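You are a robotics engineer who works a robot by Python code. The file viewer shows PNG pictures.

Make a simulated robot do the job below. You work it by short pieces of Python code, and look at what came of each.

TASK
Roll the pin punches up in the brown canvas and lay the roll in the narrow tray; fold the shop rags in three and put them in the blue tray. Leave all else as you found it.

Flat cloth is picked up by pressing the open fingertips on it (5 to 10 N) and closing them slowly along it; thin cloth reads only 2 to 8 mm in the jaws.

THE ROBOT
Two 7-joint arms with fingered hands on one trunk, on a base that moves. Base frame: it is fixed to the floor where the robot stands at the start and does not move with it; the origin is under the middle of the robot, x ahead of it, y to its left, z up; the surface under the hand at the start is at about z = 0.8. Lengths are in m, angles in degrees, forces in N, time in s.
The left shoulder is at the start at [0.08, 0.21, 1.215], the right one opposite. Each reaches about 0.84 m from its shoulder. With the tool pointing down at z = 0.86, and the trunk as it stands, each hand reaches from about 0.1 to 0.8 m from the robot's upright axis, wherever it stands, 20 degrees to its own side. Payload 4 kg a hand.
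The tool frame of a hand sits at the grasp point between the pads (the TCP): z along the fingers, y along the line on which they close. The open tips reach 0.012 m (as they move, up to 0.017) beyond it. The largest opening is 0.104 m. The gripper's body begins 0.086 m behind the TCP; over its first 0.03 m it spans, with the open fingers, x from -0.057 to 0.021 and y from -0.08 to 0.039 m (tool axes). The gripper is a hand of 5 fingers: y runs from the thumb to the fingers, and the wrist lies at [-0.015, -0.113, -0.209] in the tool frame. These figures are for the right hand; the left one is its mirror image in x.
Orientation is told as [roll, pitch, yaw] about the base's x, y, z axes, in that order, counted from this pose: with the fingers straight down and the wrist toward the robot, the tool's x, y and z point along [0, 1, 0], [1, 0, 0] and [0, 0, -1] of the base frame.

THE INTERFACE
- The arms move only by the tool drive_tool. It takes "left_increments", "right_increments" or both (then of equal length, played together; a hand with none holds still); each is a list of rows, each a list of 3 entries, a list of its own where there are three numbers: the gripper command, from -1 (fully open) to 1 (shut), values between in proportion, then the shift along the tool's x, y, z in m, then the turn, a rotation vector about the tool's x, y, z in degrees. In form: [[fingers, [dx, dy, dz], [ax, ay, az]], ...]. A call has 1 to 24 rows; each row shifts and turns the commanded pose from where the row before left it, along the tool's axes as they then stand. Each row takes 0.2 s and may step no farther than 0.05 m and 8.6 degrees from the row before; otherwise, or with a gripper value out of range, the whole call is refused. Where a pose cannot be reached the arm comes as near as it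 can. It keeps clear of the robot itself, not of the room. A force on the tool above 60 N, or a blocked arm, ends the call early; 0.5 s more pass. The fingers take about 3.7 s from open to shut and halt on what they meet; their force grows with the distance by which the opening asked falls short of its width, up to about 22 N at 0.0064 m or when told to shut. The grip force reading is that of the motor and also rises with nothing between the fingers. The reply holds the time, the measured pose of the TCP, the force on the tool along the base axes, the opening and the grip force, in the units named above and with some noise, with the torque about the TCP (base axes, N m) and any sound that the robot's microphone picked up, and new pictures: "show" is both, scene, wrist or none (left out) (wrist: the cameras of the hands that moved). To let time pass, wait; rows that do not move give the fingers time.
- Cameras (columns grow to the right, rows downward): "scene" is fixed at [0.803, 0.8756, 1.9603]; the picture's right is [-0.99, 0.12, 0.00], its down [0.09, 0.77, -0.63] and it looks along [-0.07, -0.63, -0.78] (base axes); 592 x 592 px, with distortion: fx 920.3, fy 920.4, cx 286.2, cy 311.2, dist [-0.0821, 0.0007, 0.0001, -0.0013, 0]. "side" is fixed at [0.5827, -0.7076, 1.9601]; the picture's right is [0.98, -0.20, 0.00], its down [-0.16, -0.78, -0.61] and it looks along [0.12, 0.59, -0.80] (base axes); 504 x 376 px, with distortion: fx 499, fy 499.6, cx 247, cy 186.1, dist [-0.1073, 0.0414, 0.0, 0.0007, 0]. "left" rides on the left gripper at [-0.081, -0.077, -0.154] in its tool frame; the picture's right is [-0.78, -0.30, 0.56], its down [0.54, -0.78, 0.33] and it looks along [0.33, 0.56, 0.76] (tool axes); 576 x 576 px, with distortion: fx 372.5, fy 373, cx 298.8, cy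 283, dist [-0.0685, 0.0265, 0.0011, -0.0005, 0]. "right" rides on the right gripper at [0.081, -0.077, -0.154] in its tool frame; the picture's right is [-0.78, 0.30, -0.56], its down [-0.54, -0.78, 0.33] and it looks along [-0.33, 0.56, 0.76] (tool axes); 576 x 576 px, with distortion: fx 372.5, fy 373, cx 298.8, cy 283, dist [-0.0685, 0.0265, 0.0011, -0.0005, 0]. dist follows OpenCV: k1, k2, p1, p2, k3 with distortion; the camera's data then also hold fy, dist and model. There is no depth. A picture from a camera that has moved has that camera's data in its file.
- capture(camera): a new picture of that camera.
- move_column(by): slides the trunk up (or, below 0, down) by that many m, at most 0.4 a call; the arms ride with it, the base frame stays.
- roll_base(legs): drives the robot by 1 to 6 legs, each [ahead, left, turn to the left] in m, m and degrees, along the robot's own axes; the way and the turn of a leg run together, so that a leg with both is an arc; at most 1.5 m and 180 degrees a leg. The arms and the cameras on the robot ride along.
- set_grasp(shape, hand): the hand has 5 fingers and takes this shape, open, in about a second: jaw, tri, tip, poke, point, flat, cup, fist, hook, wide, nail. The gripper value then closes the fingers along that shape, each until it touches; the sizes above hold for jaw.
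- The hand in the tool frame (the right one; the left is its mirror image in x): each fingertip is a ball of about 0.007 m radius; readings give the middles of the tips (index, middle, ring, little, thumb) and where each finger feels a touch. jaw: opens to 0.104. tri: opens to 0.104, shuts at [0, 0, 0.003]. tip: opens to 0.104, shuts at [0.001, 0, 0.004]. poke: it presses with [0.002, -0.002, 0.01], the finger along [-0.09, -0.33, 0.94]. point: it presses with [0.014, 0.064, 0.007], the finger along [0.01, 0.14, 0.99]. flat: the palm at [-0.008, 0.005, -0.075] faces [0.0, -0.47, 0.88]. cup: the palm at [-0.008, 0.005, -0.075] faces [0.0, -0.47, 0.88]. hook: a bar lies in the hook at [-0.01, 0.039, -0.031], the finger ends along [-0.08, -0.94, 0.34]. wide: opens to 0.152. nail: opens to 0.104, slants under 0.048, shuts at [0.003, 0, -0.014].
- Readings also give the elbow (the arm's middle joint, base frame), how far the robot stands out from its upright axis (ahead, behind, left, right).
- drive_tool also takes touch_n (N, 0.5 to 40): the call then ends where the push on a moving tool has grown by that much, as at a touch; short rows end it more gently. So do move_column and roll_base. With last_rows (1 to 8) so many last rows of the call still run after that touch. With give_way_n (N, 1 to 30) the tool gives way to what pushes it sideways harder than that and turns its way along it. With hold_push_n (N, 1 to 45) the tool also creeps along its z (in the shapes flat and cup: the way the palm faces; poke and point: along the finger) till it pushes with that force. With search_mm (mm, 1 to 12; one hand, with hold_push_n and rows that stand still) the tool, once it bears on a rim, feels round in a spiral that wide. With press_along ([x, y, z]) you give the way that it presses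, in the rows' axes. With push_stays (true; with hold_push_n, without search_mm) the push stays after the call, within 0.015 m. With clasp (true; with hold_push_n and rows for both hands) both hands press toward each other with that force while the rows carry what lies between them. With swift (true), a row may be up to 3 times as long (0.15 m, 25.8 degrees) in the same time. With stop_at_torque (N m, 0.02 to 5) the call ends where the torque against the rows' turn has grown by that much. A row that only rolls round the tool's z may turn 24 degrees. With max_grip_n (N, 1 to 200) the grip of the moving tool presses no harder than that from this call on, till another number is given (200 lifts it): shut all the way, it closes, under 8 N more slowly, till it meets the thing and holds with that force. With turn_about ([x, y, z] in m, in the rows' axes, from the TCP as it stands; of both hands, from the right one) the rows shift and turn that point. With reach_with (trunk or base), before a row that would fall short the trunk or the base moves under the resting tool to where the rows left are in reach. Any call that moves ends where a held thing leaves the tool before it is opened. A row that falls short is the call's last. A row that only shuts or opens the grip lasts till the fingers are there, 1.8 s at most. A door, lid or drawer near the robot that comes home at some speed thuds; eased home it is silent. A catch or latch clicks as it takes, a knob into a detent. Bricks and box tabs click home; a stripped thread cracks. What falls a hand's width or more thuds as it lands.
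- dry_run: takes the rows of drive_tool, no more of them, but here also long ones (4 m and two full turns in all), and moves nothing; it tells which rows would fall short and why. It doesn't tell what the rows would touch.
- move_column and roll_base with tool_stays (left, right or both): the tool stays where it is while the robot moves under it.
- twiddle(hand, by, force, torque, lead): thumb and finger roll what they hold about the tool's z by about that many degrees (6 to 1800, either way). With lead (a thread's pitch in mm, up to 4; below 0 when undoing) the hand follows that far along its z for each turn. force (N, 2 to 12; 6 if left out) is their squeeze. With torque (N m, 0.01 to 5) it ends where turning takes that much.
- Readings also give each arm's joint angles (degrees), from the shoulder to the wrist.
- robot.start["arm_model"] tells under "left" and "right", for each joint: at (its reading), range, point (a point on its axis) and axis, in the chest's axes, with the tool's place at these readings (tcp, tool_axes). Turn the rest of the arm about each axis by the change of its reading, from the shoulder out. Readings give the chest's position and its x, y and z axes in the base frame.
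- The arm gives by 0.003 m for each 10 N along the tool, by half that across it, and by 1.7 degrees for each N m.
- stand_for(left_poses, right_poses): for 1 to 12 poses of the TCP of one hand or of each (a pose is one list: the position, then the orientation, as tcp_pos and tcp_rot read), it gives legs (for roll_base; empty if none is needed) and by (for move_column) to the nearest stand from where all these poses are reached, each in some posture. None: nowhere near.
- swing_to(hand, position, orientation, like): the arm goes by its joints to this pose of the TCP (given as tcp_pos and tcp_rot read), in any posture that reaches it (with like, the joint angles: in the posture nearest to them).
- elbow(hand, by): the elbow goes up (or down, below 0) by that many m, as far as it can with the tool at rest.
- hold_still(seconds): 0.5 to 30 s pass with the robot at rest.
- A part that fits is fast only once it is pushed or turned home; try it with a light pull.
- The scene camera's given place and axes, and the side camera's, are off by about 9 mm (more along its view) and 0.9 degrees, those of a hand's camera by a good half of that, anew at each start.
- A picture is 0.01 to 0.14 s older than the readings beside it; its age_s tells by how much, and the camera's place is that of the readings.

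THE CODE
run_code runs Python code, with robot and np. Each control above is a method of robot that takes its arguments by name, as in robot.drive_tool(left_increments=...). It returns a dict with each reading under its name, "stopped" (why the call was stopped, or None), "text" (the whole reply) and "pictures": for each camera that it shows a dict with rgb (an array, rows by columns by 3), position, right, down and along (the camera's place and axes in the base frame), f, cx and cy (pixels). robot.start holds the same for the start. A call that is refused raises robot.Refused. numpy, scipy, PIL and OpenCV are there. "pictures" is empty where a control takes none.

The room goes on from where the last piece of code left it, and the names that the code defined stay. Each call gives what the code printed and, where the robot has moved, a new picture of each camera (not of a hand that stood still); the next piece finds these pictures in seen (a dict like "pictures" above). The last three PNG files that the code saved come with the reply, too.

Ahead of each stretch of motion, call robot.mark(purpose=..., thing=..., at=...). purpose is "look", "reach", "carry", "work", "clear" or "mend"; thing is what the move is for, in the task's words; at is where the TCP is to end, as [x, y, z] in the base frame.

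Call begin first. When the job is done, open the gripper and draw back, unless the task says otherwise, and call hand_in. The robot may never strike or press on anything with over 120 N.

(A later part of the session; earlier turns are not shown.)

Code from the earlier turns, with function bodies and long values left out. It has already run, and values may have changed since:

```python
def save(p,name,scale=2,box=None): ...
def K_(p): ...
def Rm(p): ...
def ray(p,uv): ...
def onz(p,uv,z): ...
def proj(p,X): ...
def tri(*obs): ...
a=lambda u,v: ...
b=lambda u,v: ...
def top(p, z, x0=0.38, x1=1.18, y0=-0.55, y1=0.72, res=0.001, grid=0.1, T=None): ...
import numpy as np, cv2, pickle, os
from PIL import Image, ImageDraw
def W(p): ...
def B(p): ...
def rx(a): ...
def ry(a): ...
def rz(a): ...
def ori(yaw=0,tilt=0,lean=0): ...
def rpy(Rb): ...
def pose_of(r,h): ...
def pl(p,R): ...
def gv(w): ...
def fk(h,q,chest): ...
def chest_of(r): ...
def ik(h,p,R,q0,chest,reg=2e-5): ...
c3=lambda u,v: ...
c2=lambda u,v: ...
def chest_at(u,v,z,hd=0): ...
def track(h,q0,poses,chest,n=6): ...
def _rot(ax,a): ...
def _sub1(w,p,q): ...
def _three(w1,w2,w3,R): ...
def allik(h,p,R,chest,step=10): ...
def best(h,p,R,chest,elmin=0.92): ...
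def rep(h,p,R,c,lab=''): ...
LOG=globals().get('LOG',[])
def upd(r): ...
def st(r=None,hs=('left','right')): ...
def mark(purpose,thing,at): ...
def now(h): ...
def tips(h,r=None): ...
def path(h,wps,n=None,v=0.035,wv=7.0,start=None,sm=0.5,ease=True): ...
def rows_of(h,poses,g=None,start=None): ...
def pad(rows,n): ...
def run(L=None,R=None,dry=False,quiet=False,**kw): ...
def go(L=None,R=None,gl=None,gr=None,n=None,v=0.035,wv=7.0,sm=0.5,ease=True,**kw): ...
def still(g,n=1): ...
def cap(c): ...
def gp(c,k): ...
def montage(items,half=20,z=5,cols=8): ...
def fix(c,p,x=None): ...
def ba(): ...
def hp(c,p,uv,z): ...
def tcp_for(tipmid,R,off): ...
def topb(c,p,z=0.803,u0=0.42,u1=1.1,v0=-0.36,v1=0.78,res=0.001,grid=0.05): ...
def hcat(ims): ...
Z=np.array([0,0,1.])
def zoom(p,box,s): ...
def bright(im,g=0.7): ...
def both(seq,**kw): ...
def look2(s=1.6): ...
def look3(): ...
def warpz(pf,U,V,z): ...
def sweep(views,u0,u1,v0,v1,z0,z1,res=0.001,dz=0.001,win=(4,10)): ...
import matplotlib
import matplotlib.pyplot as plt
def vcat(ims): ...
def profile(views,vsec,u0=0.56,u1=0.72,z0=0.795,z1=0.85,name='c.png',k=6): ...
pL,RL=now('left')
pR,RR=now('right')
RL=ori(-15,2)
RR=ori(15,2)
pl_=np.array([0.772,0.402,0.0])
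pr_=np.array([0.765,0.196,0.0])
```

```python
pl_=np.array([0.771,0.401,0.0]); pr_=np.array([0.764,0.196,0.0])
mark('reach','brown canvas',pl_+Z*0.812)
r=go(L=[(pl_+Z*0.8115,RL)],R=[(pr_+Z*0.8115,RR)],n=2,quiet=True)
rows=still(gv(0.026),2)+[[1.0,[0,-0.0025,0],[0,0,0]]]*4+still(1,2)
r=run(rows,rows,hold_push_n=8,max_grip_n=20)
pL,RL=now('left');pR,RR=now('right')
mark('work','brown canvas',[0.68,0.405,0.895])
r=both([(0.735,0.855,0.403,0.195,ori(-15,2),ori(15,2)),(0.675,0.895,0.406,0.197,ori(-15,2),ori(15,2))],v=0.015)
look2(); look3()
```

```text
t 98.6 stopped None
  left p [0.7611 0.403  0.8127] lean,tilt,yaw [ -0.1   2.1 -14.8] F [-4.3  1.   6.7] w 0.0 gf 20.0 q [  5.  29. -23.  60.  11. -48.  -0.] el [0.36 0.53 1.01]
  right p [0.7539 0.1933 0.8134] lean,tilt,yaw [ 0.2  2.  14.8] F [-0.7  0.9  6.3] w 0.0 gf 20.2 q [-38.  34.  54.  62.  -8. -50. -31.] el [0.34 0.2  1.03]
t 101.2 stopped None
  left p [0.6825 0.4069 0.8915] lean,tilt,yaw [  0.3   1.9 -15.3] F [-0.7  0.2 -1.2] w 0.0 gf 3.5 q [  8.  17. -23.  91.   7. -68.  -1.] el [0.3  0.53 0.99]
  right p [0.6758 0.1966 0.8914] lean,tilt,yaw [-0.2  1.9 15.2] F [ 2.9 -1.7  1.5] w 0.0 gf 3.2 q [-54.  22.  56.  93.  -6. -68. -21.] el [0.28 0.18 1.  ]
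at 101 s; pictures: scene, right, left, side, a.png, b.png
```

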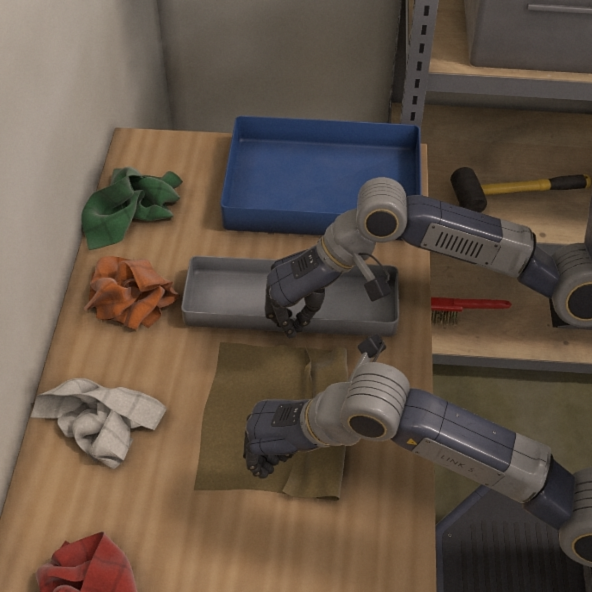

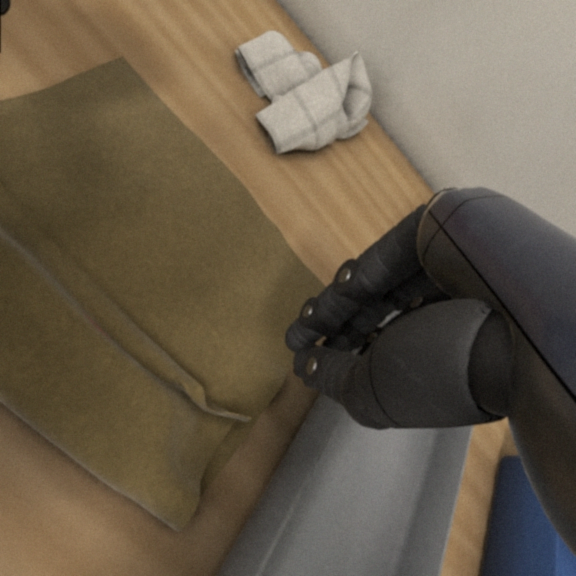

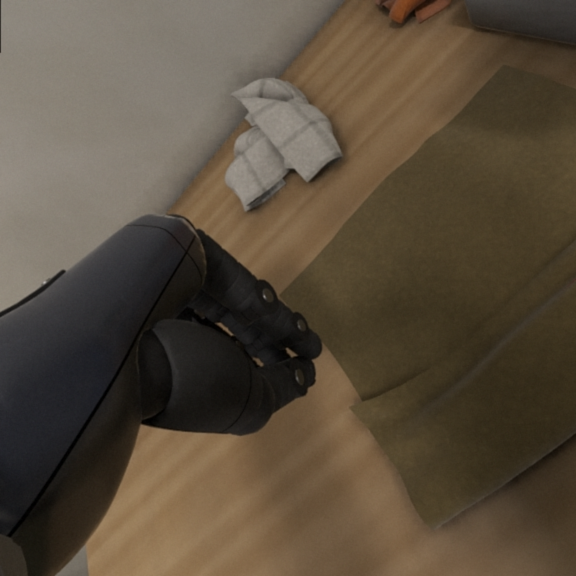

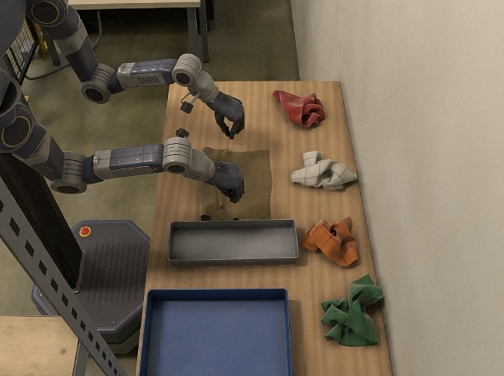

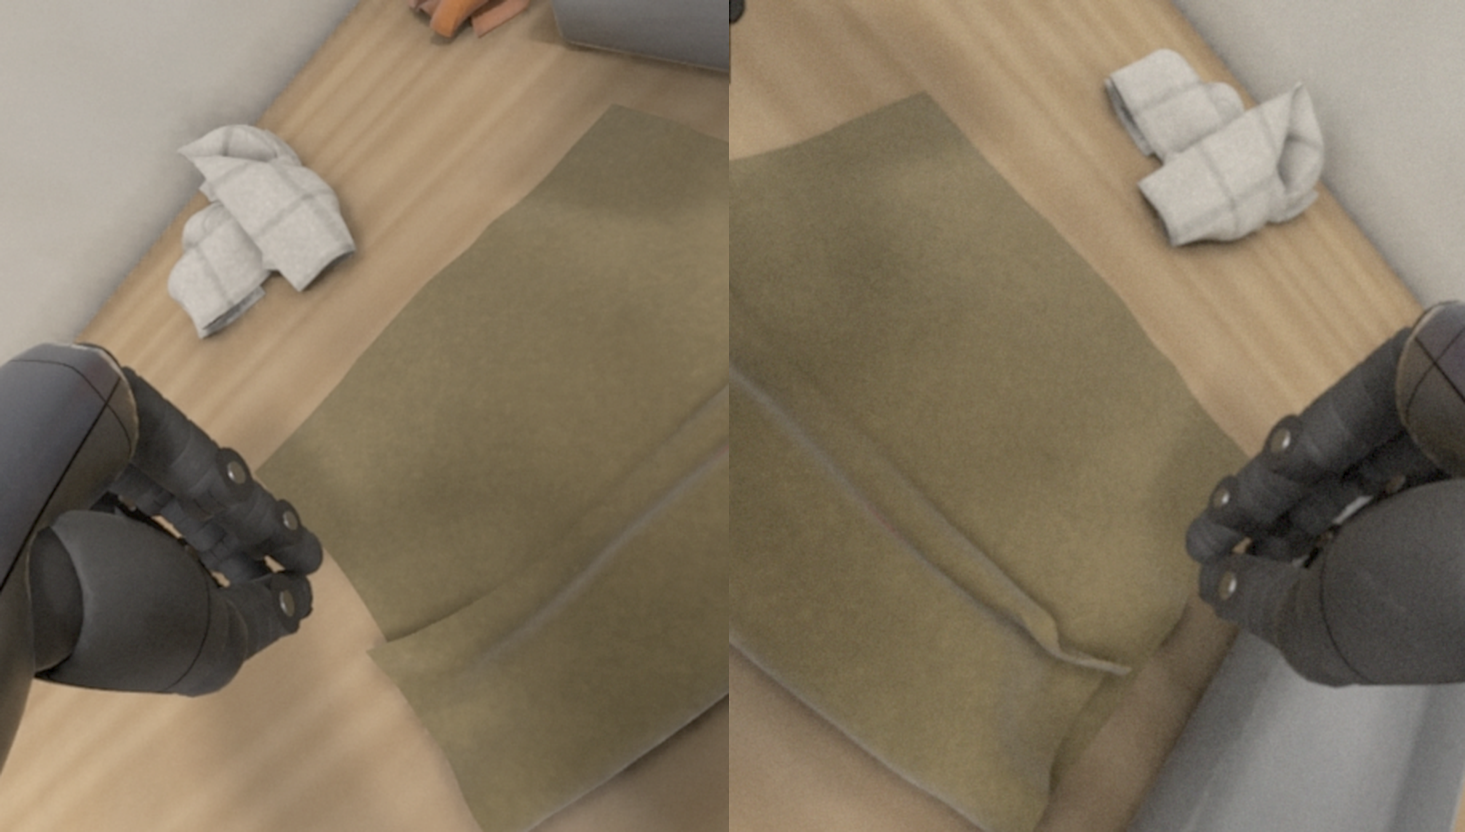

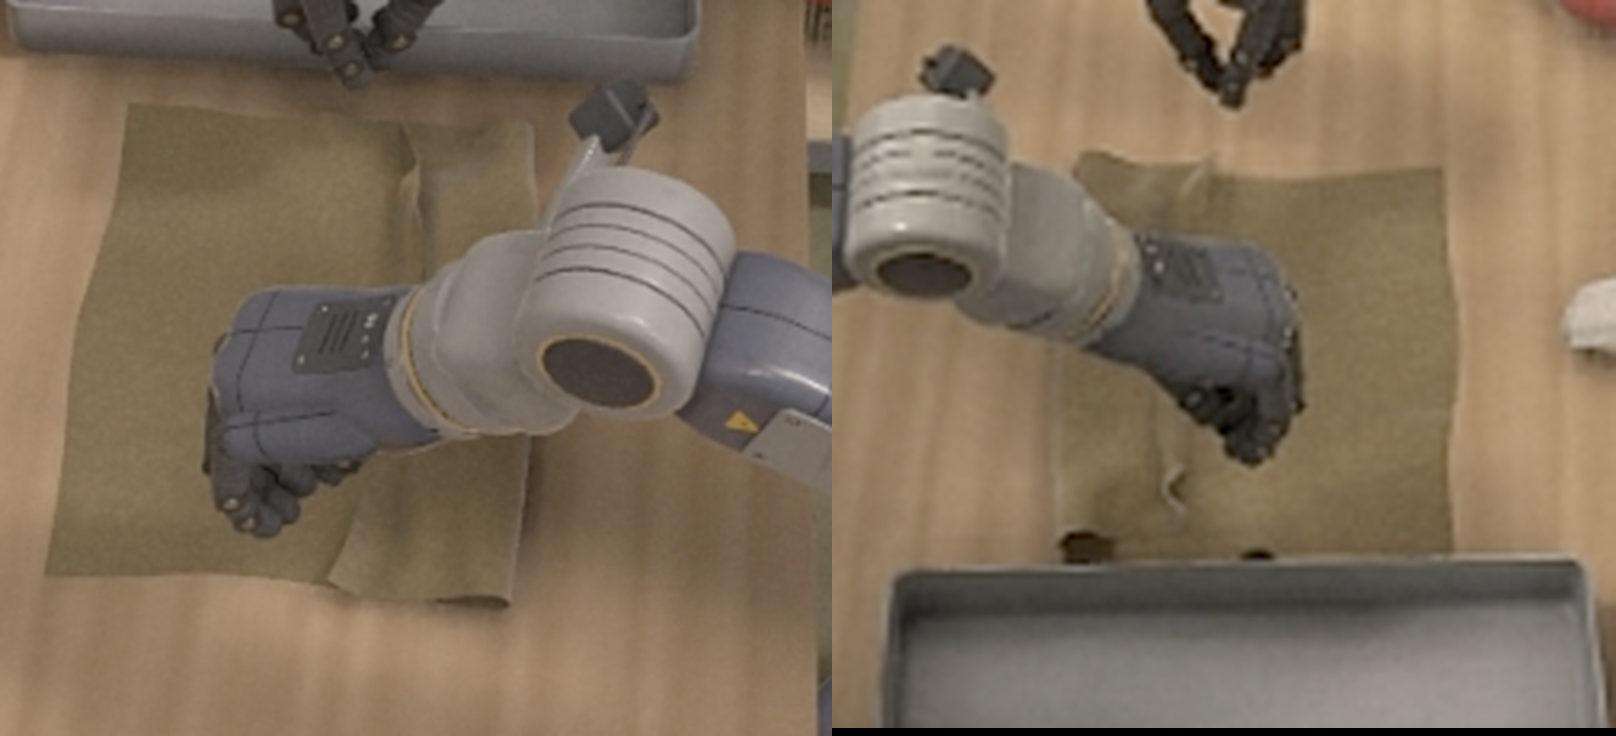

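```python
for r in LOG:
    if r.get('time_s') and (76<r['time_s']<82 or 96<r['time_s']<102):
        print(r['time_s'],r.get('left_mean force'),r['left_finger_force'],r['right_finger_force'],r.get('left_touch'),r.get('right_touch'))
        print('   ',np.array(r['left_fingertips'])[[0,1,2,4]].tolist(),tips('left',r)[[0,1,4],2]); print('   ',np.array(r['right_fingertips'])[[0,1,2,4]].tolist(),tips('right',r)[[0,1,4],2])
hcat([topb(c,seen[c],0.802,0.54,0.84,0.12,0.48,0.0007,0.05) for c in ('scene','left','right')]).save('a.png')
```

```text
76.1 None 0.1 0.1 None None
    [[-0.0057, 0.0191, 0.0043], [0.0111, 0.0197, 0.0037], [0.0266, 0.0209, 0.0006], [0.0001, -0.0213, 0.0032]] [0.8094 0.81   0.8088]
    [[0.0066, 0.0204, 0.0042], [-0.0108, 0.0206, 0.0045], [-0.0268, 0.0207, -0.0002], [0.0001, -0.0206, 0.0037]] [0.8099 0.8095 0.8086]
77.2 [-2.48, -0.43, 7.38] 0.0 0.0 [None, None, None, None, [-0.0032, -0.0244, 0.0121]] [None, None, None, None, [0.003, -0.0242, 0.0133]]
    [[-0.0057, 0.0191, 0.0043], [0.0111, 0.0197, 0.0037], [0.0266, 0.0209, 0.0006], [0.0001, -0.0213, 0.0032]] [0.8096 0.8102 0.8092]
    [[0.0066, 0.0204, 0.0042], [-0.0108, 0.0206, 0.0045], [-0.0268, 0.0207, -0.0002], [0.0001, -0.0206, 0.0037]] [0.8104 0.81   0.8092]
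78.9 [-3.42, 0.33, 6.88] 20.0 20.4 None None
    [[-0.0058, 0.0038, 0.0047], [0.0105, 0.0004, 0.0044], [0.0271, 0.0001, 0.0017], [0.0017, -0.0035, 0.0032]] [0.8079 0.8081 0.8092]
    [[0.0092, 0.0025, 0.0039], [-0.0113, 0.0019, 0.0041], [-0.0269, -0.0006, -0.0003], [0.0006, -0.0037, 0.003]] [0.8092 0.8088 0.8097]
81.0 None 19.6 20.4 None None
    [[-0.0058, 0.0038, 0.0047], [0.0103, -0.0017, 0.0032], [0.0273, -0.0011, -0.0005], [0.0004, -0.0019, 0.0011]] [0.8337 0.8349 0.837 ]
    [[0.0056, 0.0073, 0.0048], [-0.0119, 0.0017, 0.0025], [-0.0269, -0.0006, -0.0003], [-0.0001, 0.0028, 0.0014]] [0.8323 0.8343 0.8355]
96.5 None 0.0 0.1 [None, None, None, None, [-0.0036, -0.0249, 0.0114]] [None, None, None, None, [0.0034, -0.025, 0.0123]]
    [[-0.0058, 0.0196, 0.0041], [0.0107, 0.0207, 0.0041], [0.0267, 0.0208, 0.0005], [-0.0002, -0.0211, 0.0041]] [0.8096 0.8096 0.8081]
    [[0.0059, 0.0188, 0.0042], [-0.0116, 0.02, 0.0036], [-0.0264, 0.0205, 0.0016], [-0.0003, -0.0207, 0.0032]] [0.8095 0.8101 0.8092]
98.6 [-4.18, 2.11, 7.46] 20.0 20.2 None None
    [[-0.0061, 0.0032, 0.0038], [0.01, 0.0004, 0.0043], [0.027, -0.0011, 0.0013], [-0.0005, -0.0053, 0.0042]] [0.809  0.8084 0.8083]
    [[0.0059, 0.0031, 0.0036], [-0.0107, -0.001, 0.0039], [-0.0272, -0.0015, 0.0013], [-0.0007, -0.0057, 0.0037]] [0.8099 0.8094 0.8095]
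101.2 None 3.5 3.2 None None
    [[-0.0074, 0.0037, 0.0048], [0.0113, 0.0021, 0.004], [0.0281, 0.0032, 0.0005], [0.0009, -0.0065, 0.0027]] [0.8868 0.8876 0.8886]
    [[0.0072, 0.005, 0.0053], [-0.01, 0.0031, 0.0047], [-0.0267, 0.0034, 0.0012], [-0.0009, -0.0039, 0.0023]] [0.8862 0.8868 0.889 ]
at 101 s; pictures: a.png
```

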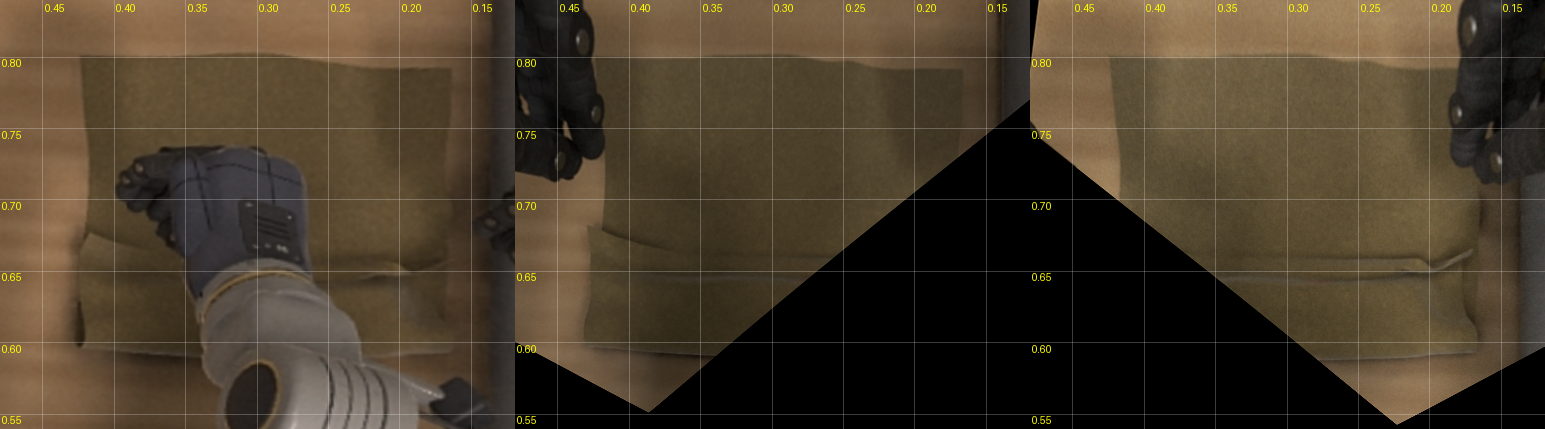

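```python
RL=ori(-15,-2); RR=ori(15,-2)
pl_=np.array([0.768,0.400,0.0]); pr_=np.array([0.761,0.197,0.0])
mark('mend','brown canvas',pl_+Z*0.812)
r=go(L=[(pl_+Z*0.85,RL),(pl_+Z*0.812,RL)],R=[(pr_+Z*0.85,RR),(pr_+Z*0.812,RR)],gl=gv(0.032),gr=gv(0.032),v=0.02)
r=run(still(gv(0.032),3),still(gv(0.032),3),hold_push_n=9); print(tips('left')[[0,1,4]],tips('right')[[0,1,4]])
rows=[[1.0,[0,-0.0025,0],[0,0,0]]]*5+still(1,2)
r=run(rows,rows,hold_push_n=9,max_grip_n=20)
look2()
```

```text
t 103.3 stopped None
  left p [0.7678 0.3996 0.8133] lean,tilt,yaw [ -0.1  -2.  -14.9] F [-0.2  1.3  1.3] w 0.0308 gf 0.1 q [  2.  33. -22.  56.  12. -52.   0.] el [0.38 0.52 1.02]
  right p [0.7613 0.1972 0.813 ] lean,tilt,yaw [ 0.1 -1.6 15.1] F [1.9 0.9 3. ] w 0.0324 gf 0.1 q [-36.  38.  53.  58. -13. -52. -29.] el [0.36 0.2  1.04]
t 104.4 stopped None
  left p [0.7686 0.3995 0.812 ] lean,tilt,yaw [  0.   -1.5 -14.9] F [-1.6  1.7  7.2] w 0.0324 gf 0.0 q [  2.  33. -22.  55.  12. -51.  -0.] el [0.38 0.52 1.02]
  right p [0.7621 0.1971 0.8125] lean,tilt,yaw [-0.  -1.1 15. ] F [ 0.5 -1.2  9.6] w 0.0327 gf 0.2 q [-35.  38.  53.  58. -12. -51. -29.] el [0.36 0.2  1.04]
  > right_touch: [[0.0106, 0.023, 0.0123], -, -, -, -]
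[[0.7885 0.388  0.8088]
 [0.7937 0.4046 0.8084]
 [0.7451 0.4057 0.81  ]] [[0.7818 0.2087 0.8079]
 [0.7864 0.1918 0.8097]
 [0.739  0.1911 0.8102]]
t 106.3 stopped None
  left p [0.7574 0.4009 0.8129] lean,tilt,yaw [ -0.2  -1.3 -15. ] F [ 0.3 -2.3  9.3] w 0.0 gf 20.1 q [  3.  31. -22.  59.  11. -52.  -0.] el [0.37 0.52 1.02]
  right p [0.7503 0.1965 0.8129] lean,tilt,yaw [ 0.1 -1.4 15. ] F [5.4 3.  9.2] w 0.0 gf 6.1 q [-37.  35.  53.  61. -12. -53. -28.] el [0.35 0.2  1.03]
at 107 s; pictures: scene, right, left, side, a.png
```

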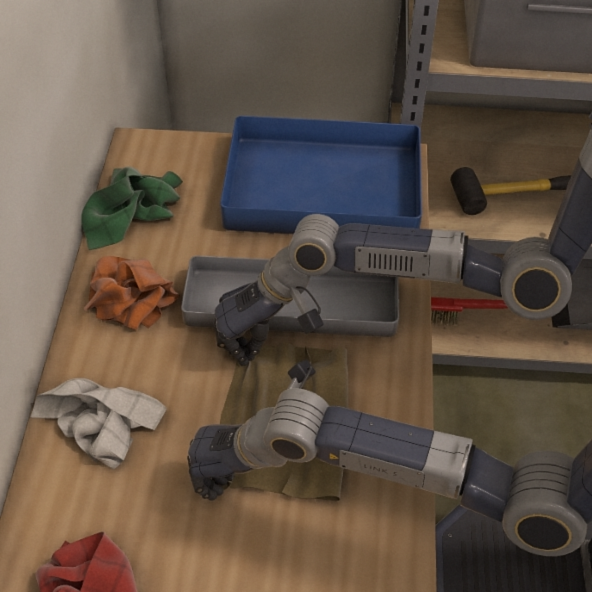

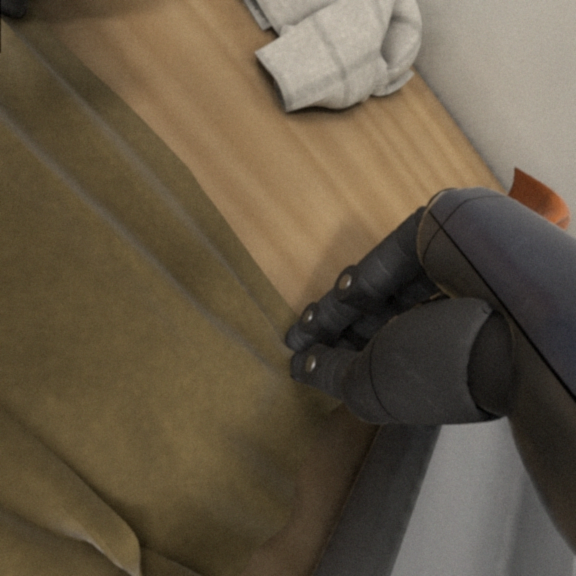

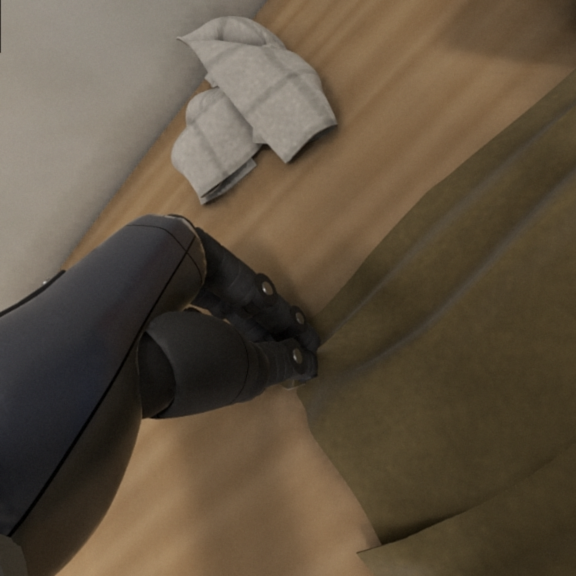

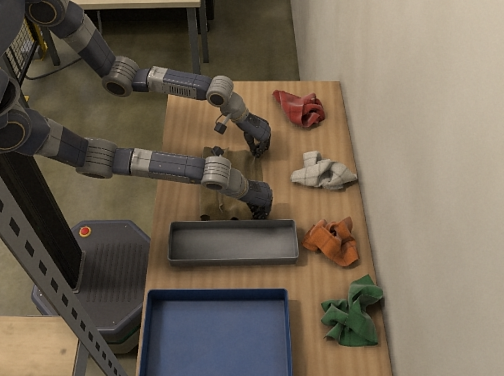

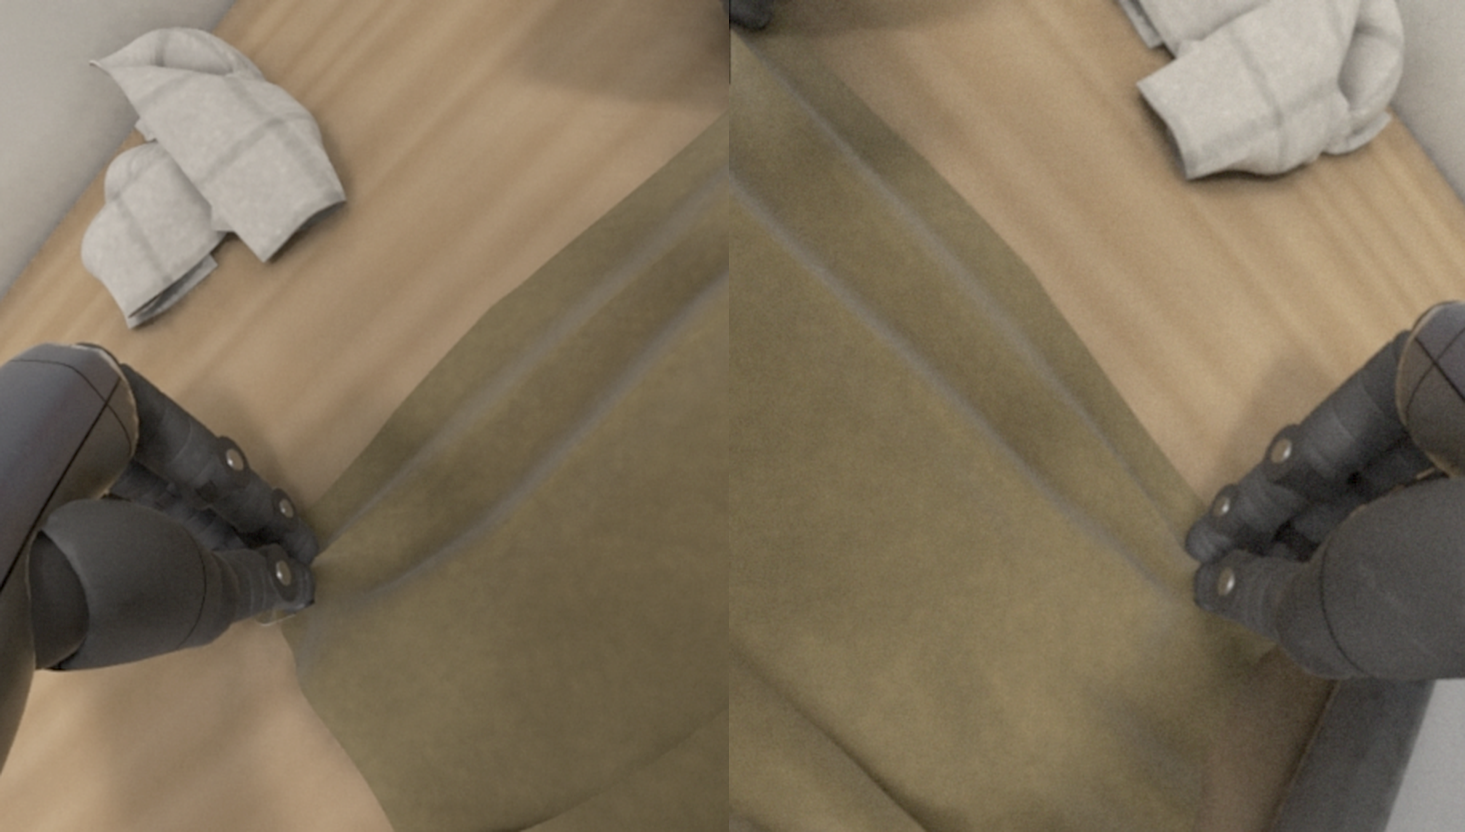

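```python
pL,RL=now('left');pR,RR=now('right')
mark('work','brown canvas',pL+[-0.005,0,0.022])
r=go(L=[(pL+[-0.005,0,0.022],None)],R=[(pR+[-0.005,0,0.022],None)],n=4)
look2()
```

```text
t 108.2 stopped None
  left p [0.7506 0.4025 0.8279] lean,tilt,yaw [ -0.1  -2.1 -14.9] F [-1.7 -1.1  1.1] w 0.0 gf 19.5 q [  4.  30. -22.  64.  10. -56.   0.] el [0.36 0.53 1.02]
  right p [0.7437 0.1941 0.8301] lean,tilt,yaw [-0.1 -2.  15. ] F [2.6 1.7 0. ] w 0.0 gf 20.3 q [-39.  35.  53.  66. -12. -57. -28.] el [0.35 0.2  1.03]
at 108 s; pictures: scene, right, left, side, a.png
```

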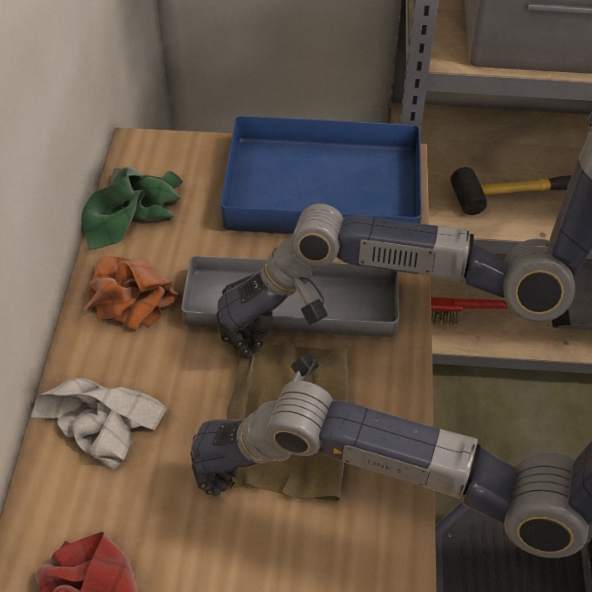

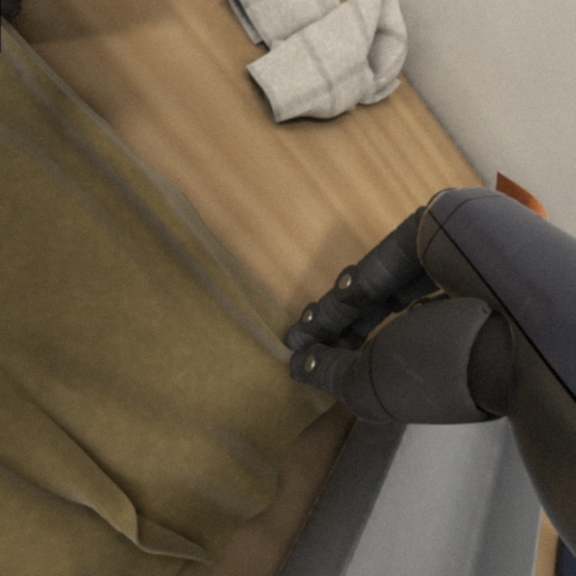

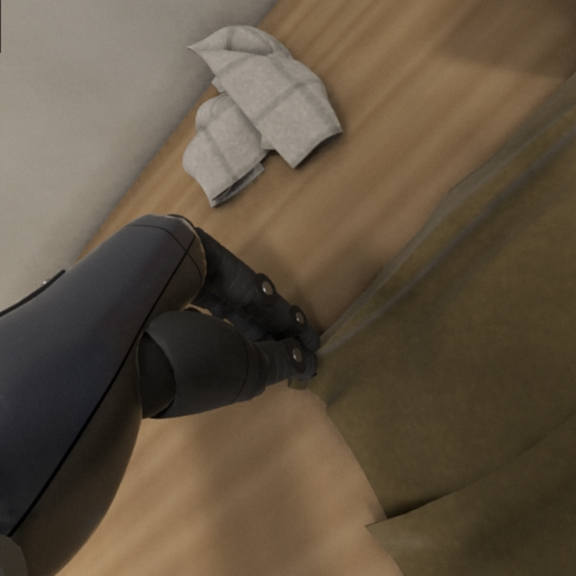

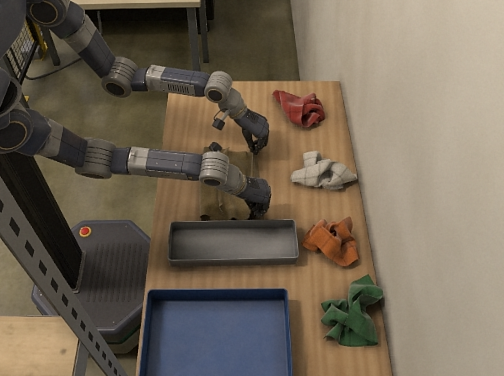

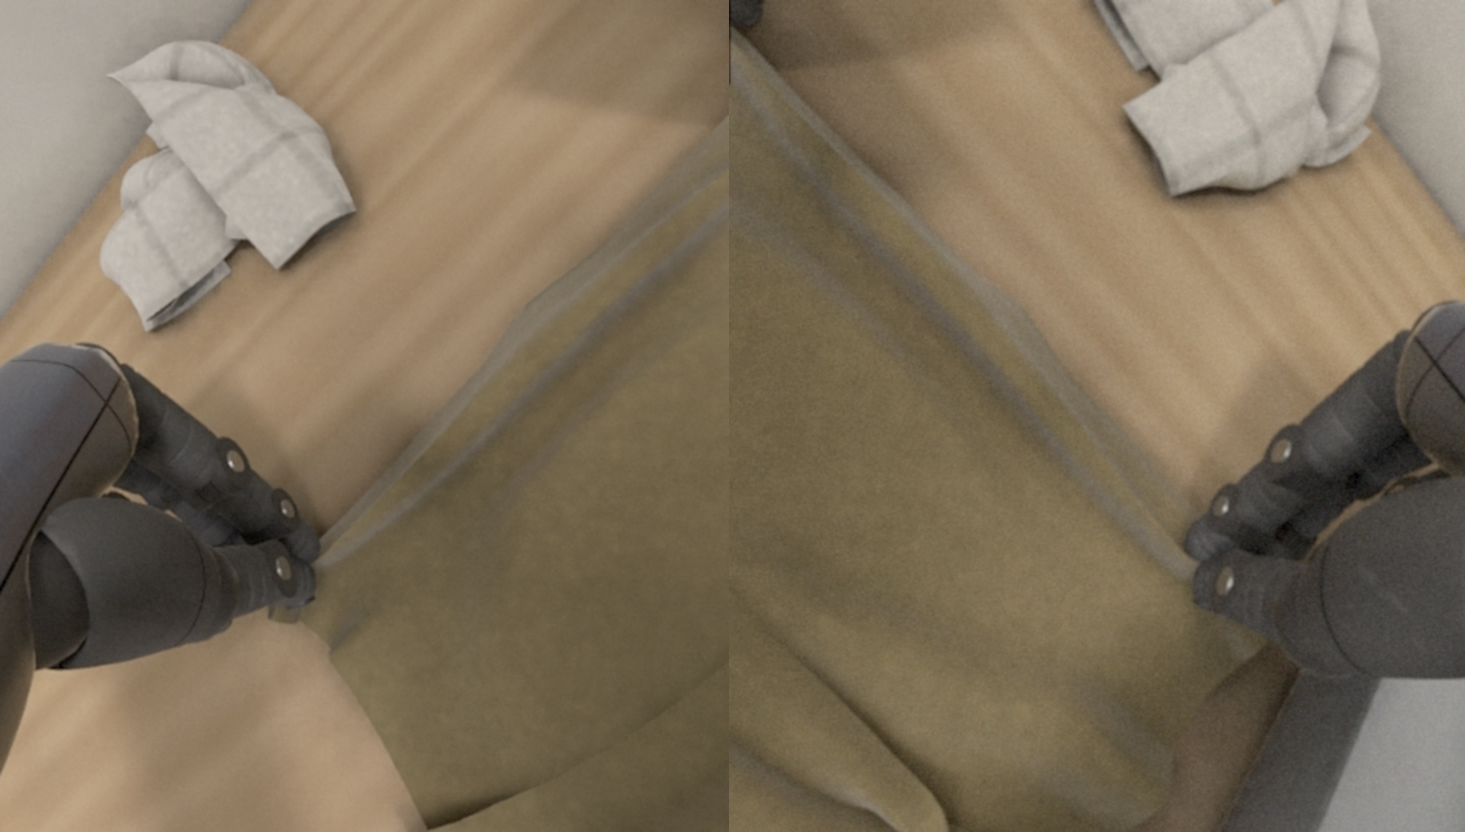

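```python
mark('work','brown canvas',[0.577,0.409,0.838])
r=both([(0.715,0.865,0.404,0.194,ori(-15,0),ori(15,0)),(0.655,0.888,0.406,0.197,ori(-15,4),ori(15,4)),(0.605,0.872,0.408,0.200,ori(-15,8),ori(15,8)),(0.570,0.838,0.409,0.201,ori(-15,10),ori(15,10))],v=0.018)
look2(); look3()
```

```text
t 111.7 stopped None
  left p [0.5767 0.4091 0.8389] lean,tilt,yaw [  0.    9.9 -15.2] F [-0.7  0.5  2.5] w 0.0 gf 20.0 q [ 10. -14. -18. 105.   4. -45. -11.] el [0.14 0.5  1.  ]
  right p [0.5693 0.2008 0.8373] lean,tilt,yaw [ 0.2 10.  15.3] F [1.3 1.6 0.8] w 0.0 gf 20.0 q [-69. -20.  38. 105.  -5. -45.  24.] el [ 0.18 -0.02  1.01]
at 112 s; pictures: scene, right, left, side, a.png, b.png
```

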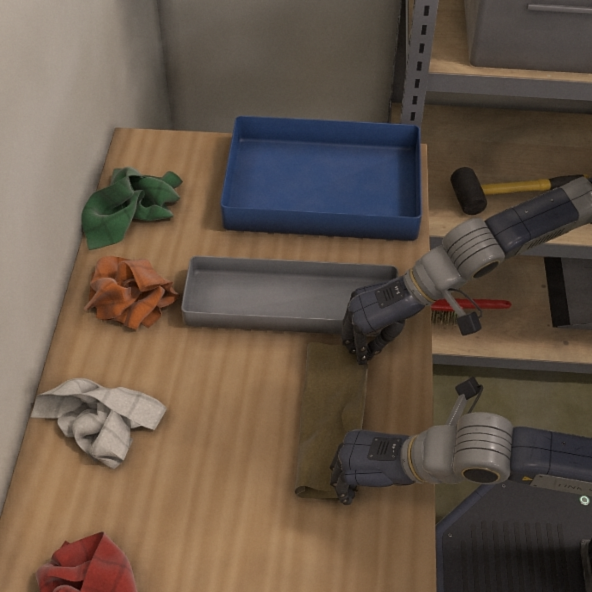

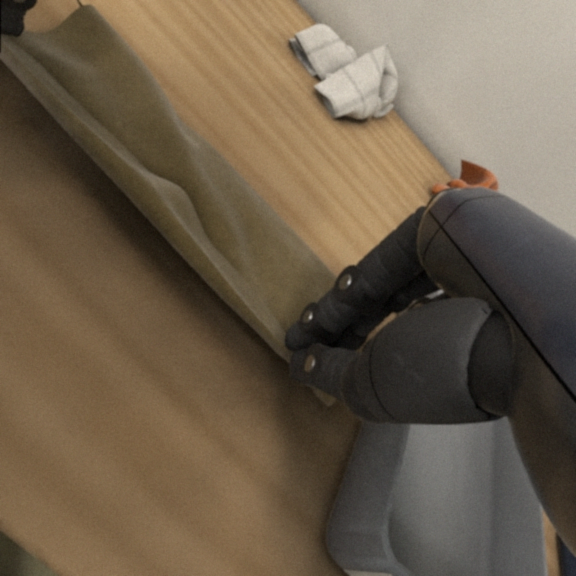

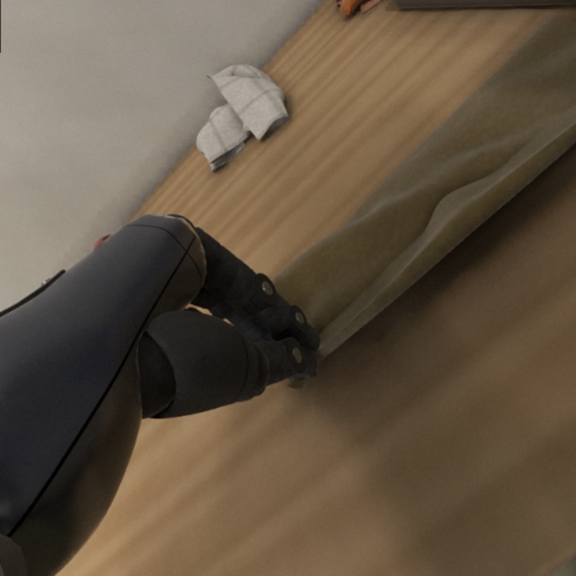

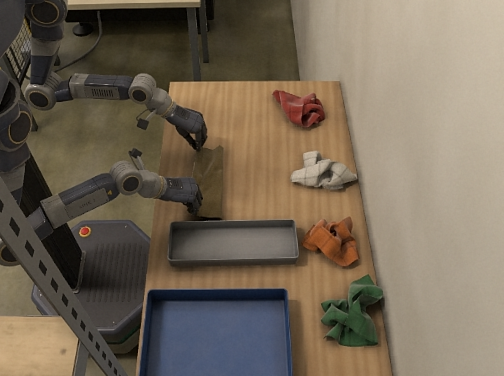

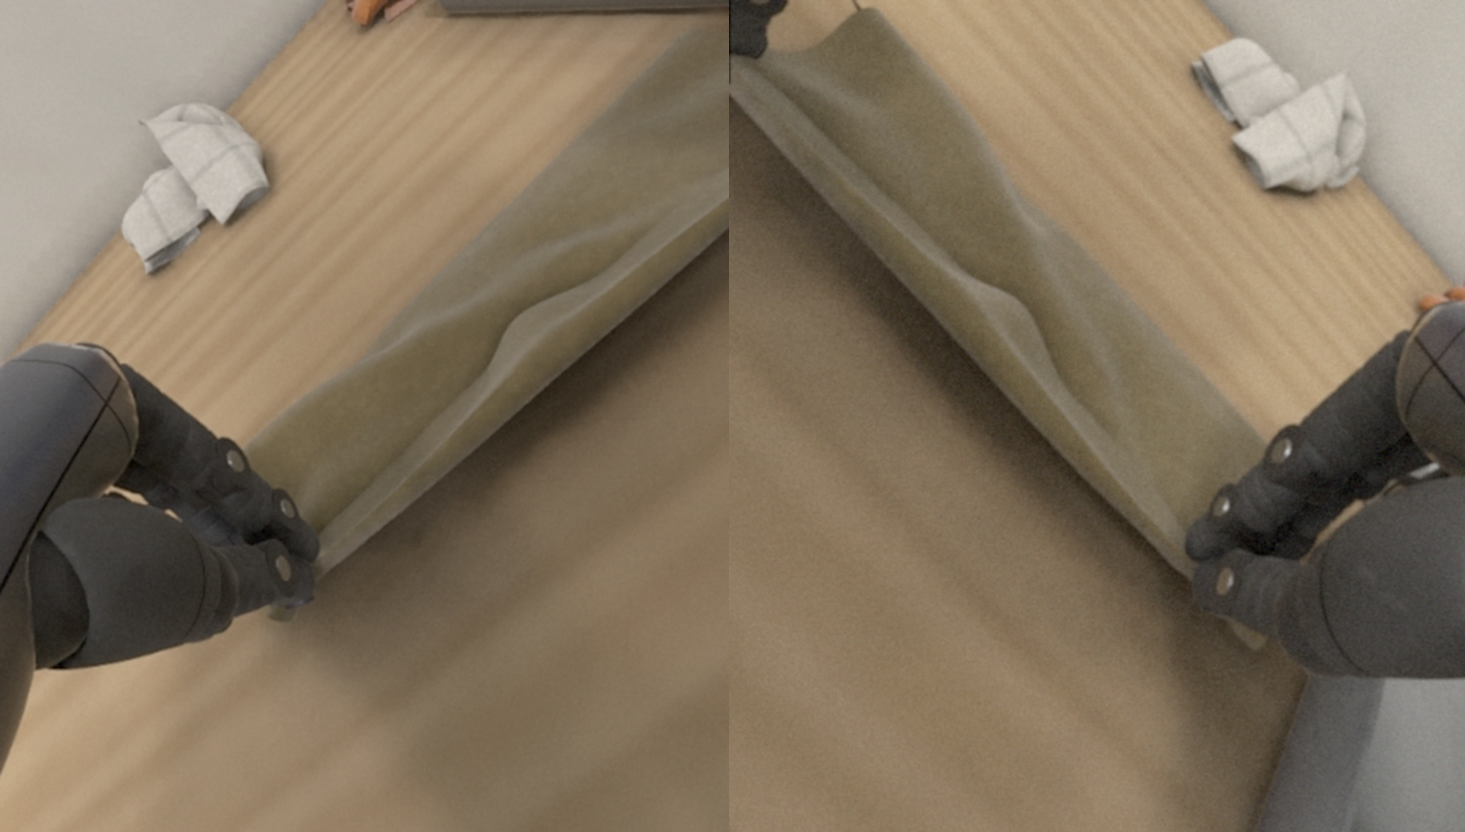

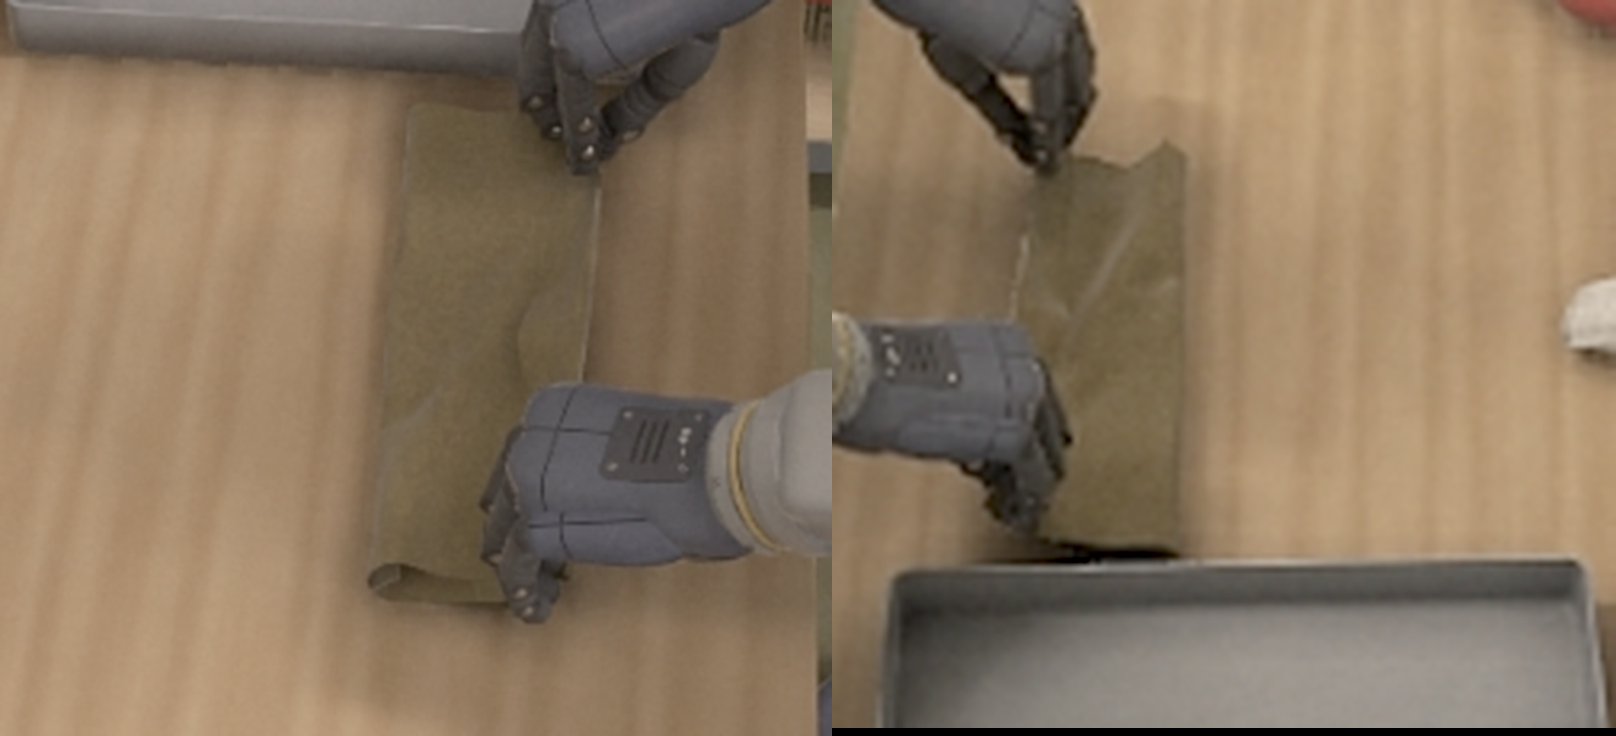

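```python
mark('work','brown canvas',[0.557,0.409,0.818])
r=both([(0.556,0.828,0.409,0.201,ori(-15,12),ori(15,12)),(0.549,0.817,0.409,0.201,ori(-15,12),ori(15,12))],v=0.009)
look2(); look3()
print(hp('scene',cap('scene'),(305,380),0.812))
```

```text
t 112.9 stopped None
  left p [0.556  0.4089 0.8163] lean,tilt,yaw [  0.2  12.1 -14.7] F [-3.2  0.6  1.7] w 0.0 gf 19.9 q [ 10. -20. -16. 103.   5. -35. -14.] el [0.11 0.49 1.01]
  right p [0.5498 0.2009 0.8174] lean,tilt,yaw [-0.2 11.8 14.9] F [1.7 0.3 2.4] w 0.0 gf 19.7 q [-66. -24.  30. 104. -15. -39.  36.] el [ 0.17 -0.03  1.02]
[0.6546 0.2352 0.812 ]
at 113 s; pictures: scene, right, left, side, a.png, b.png
```

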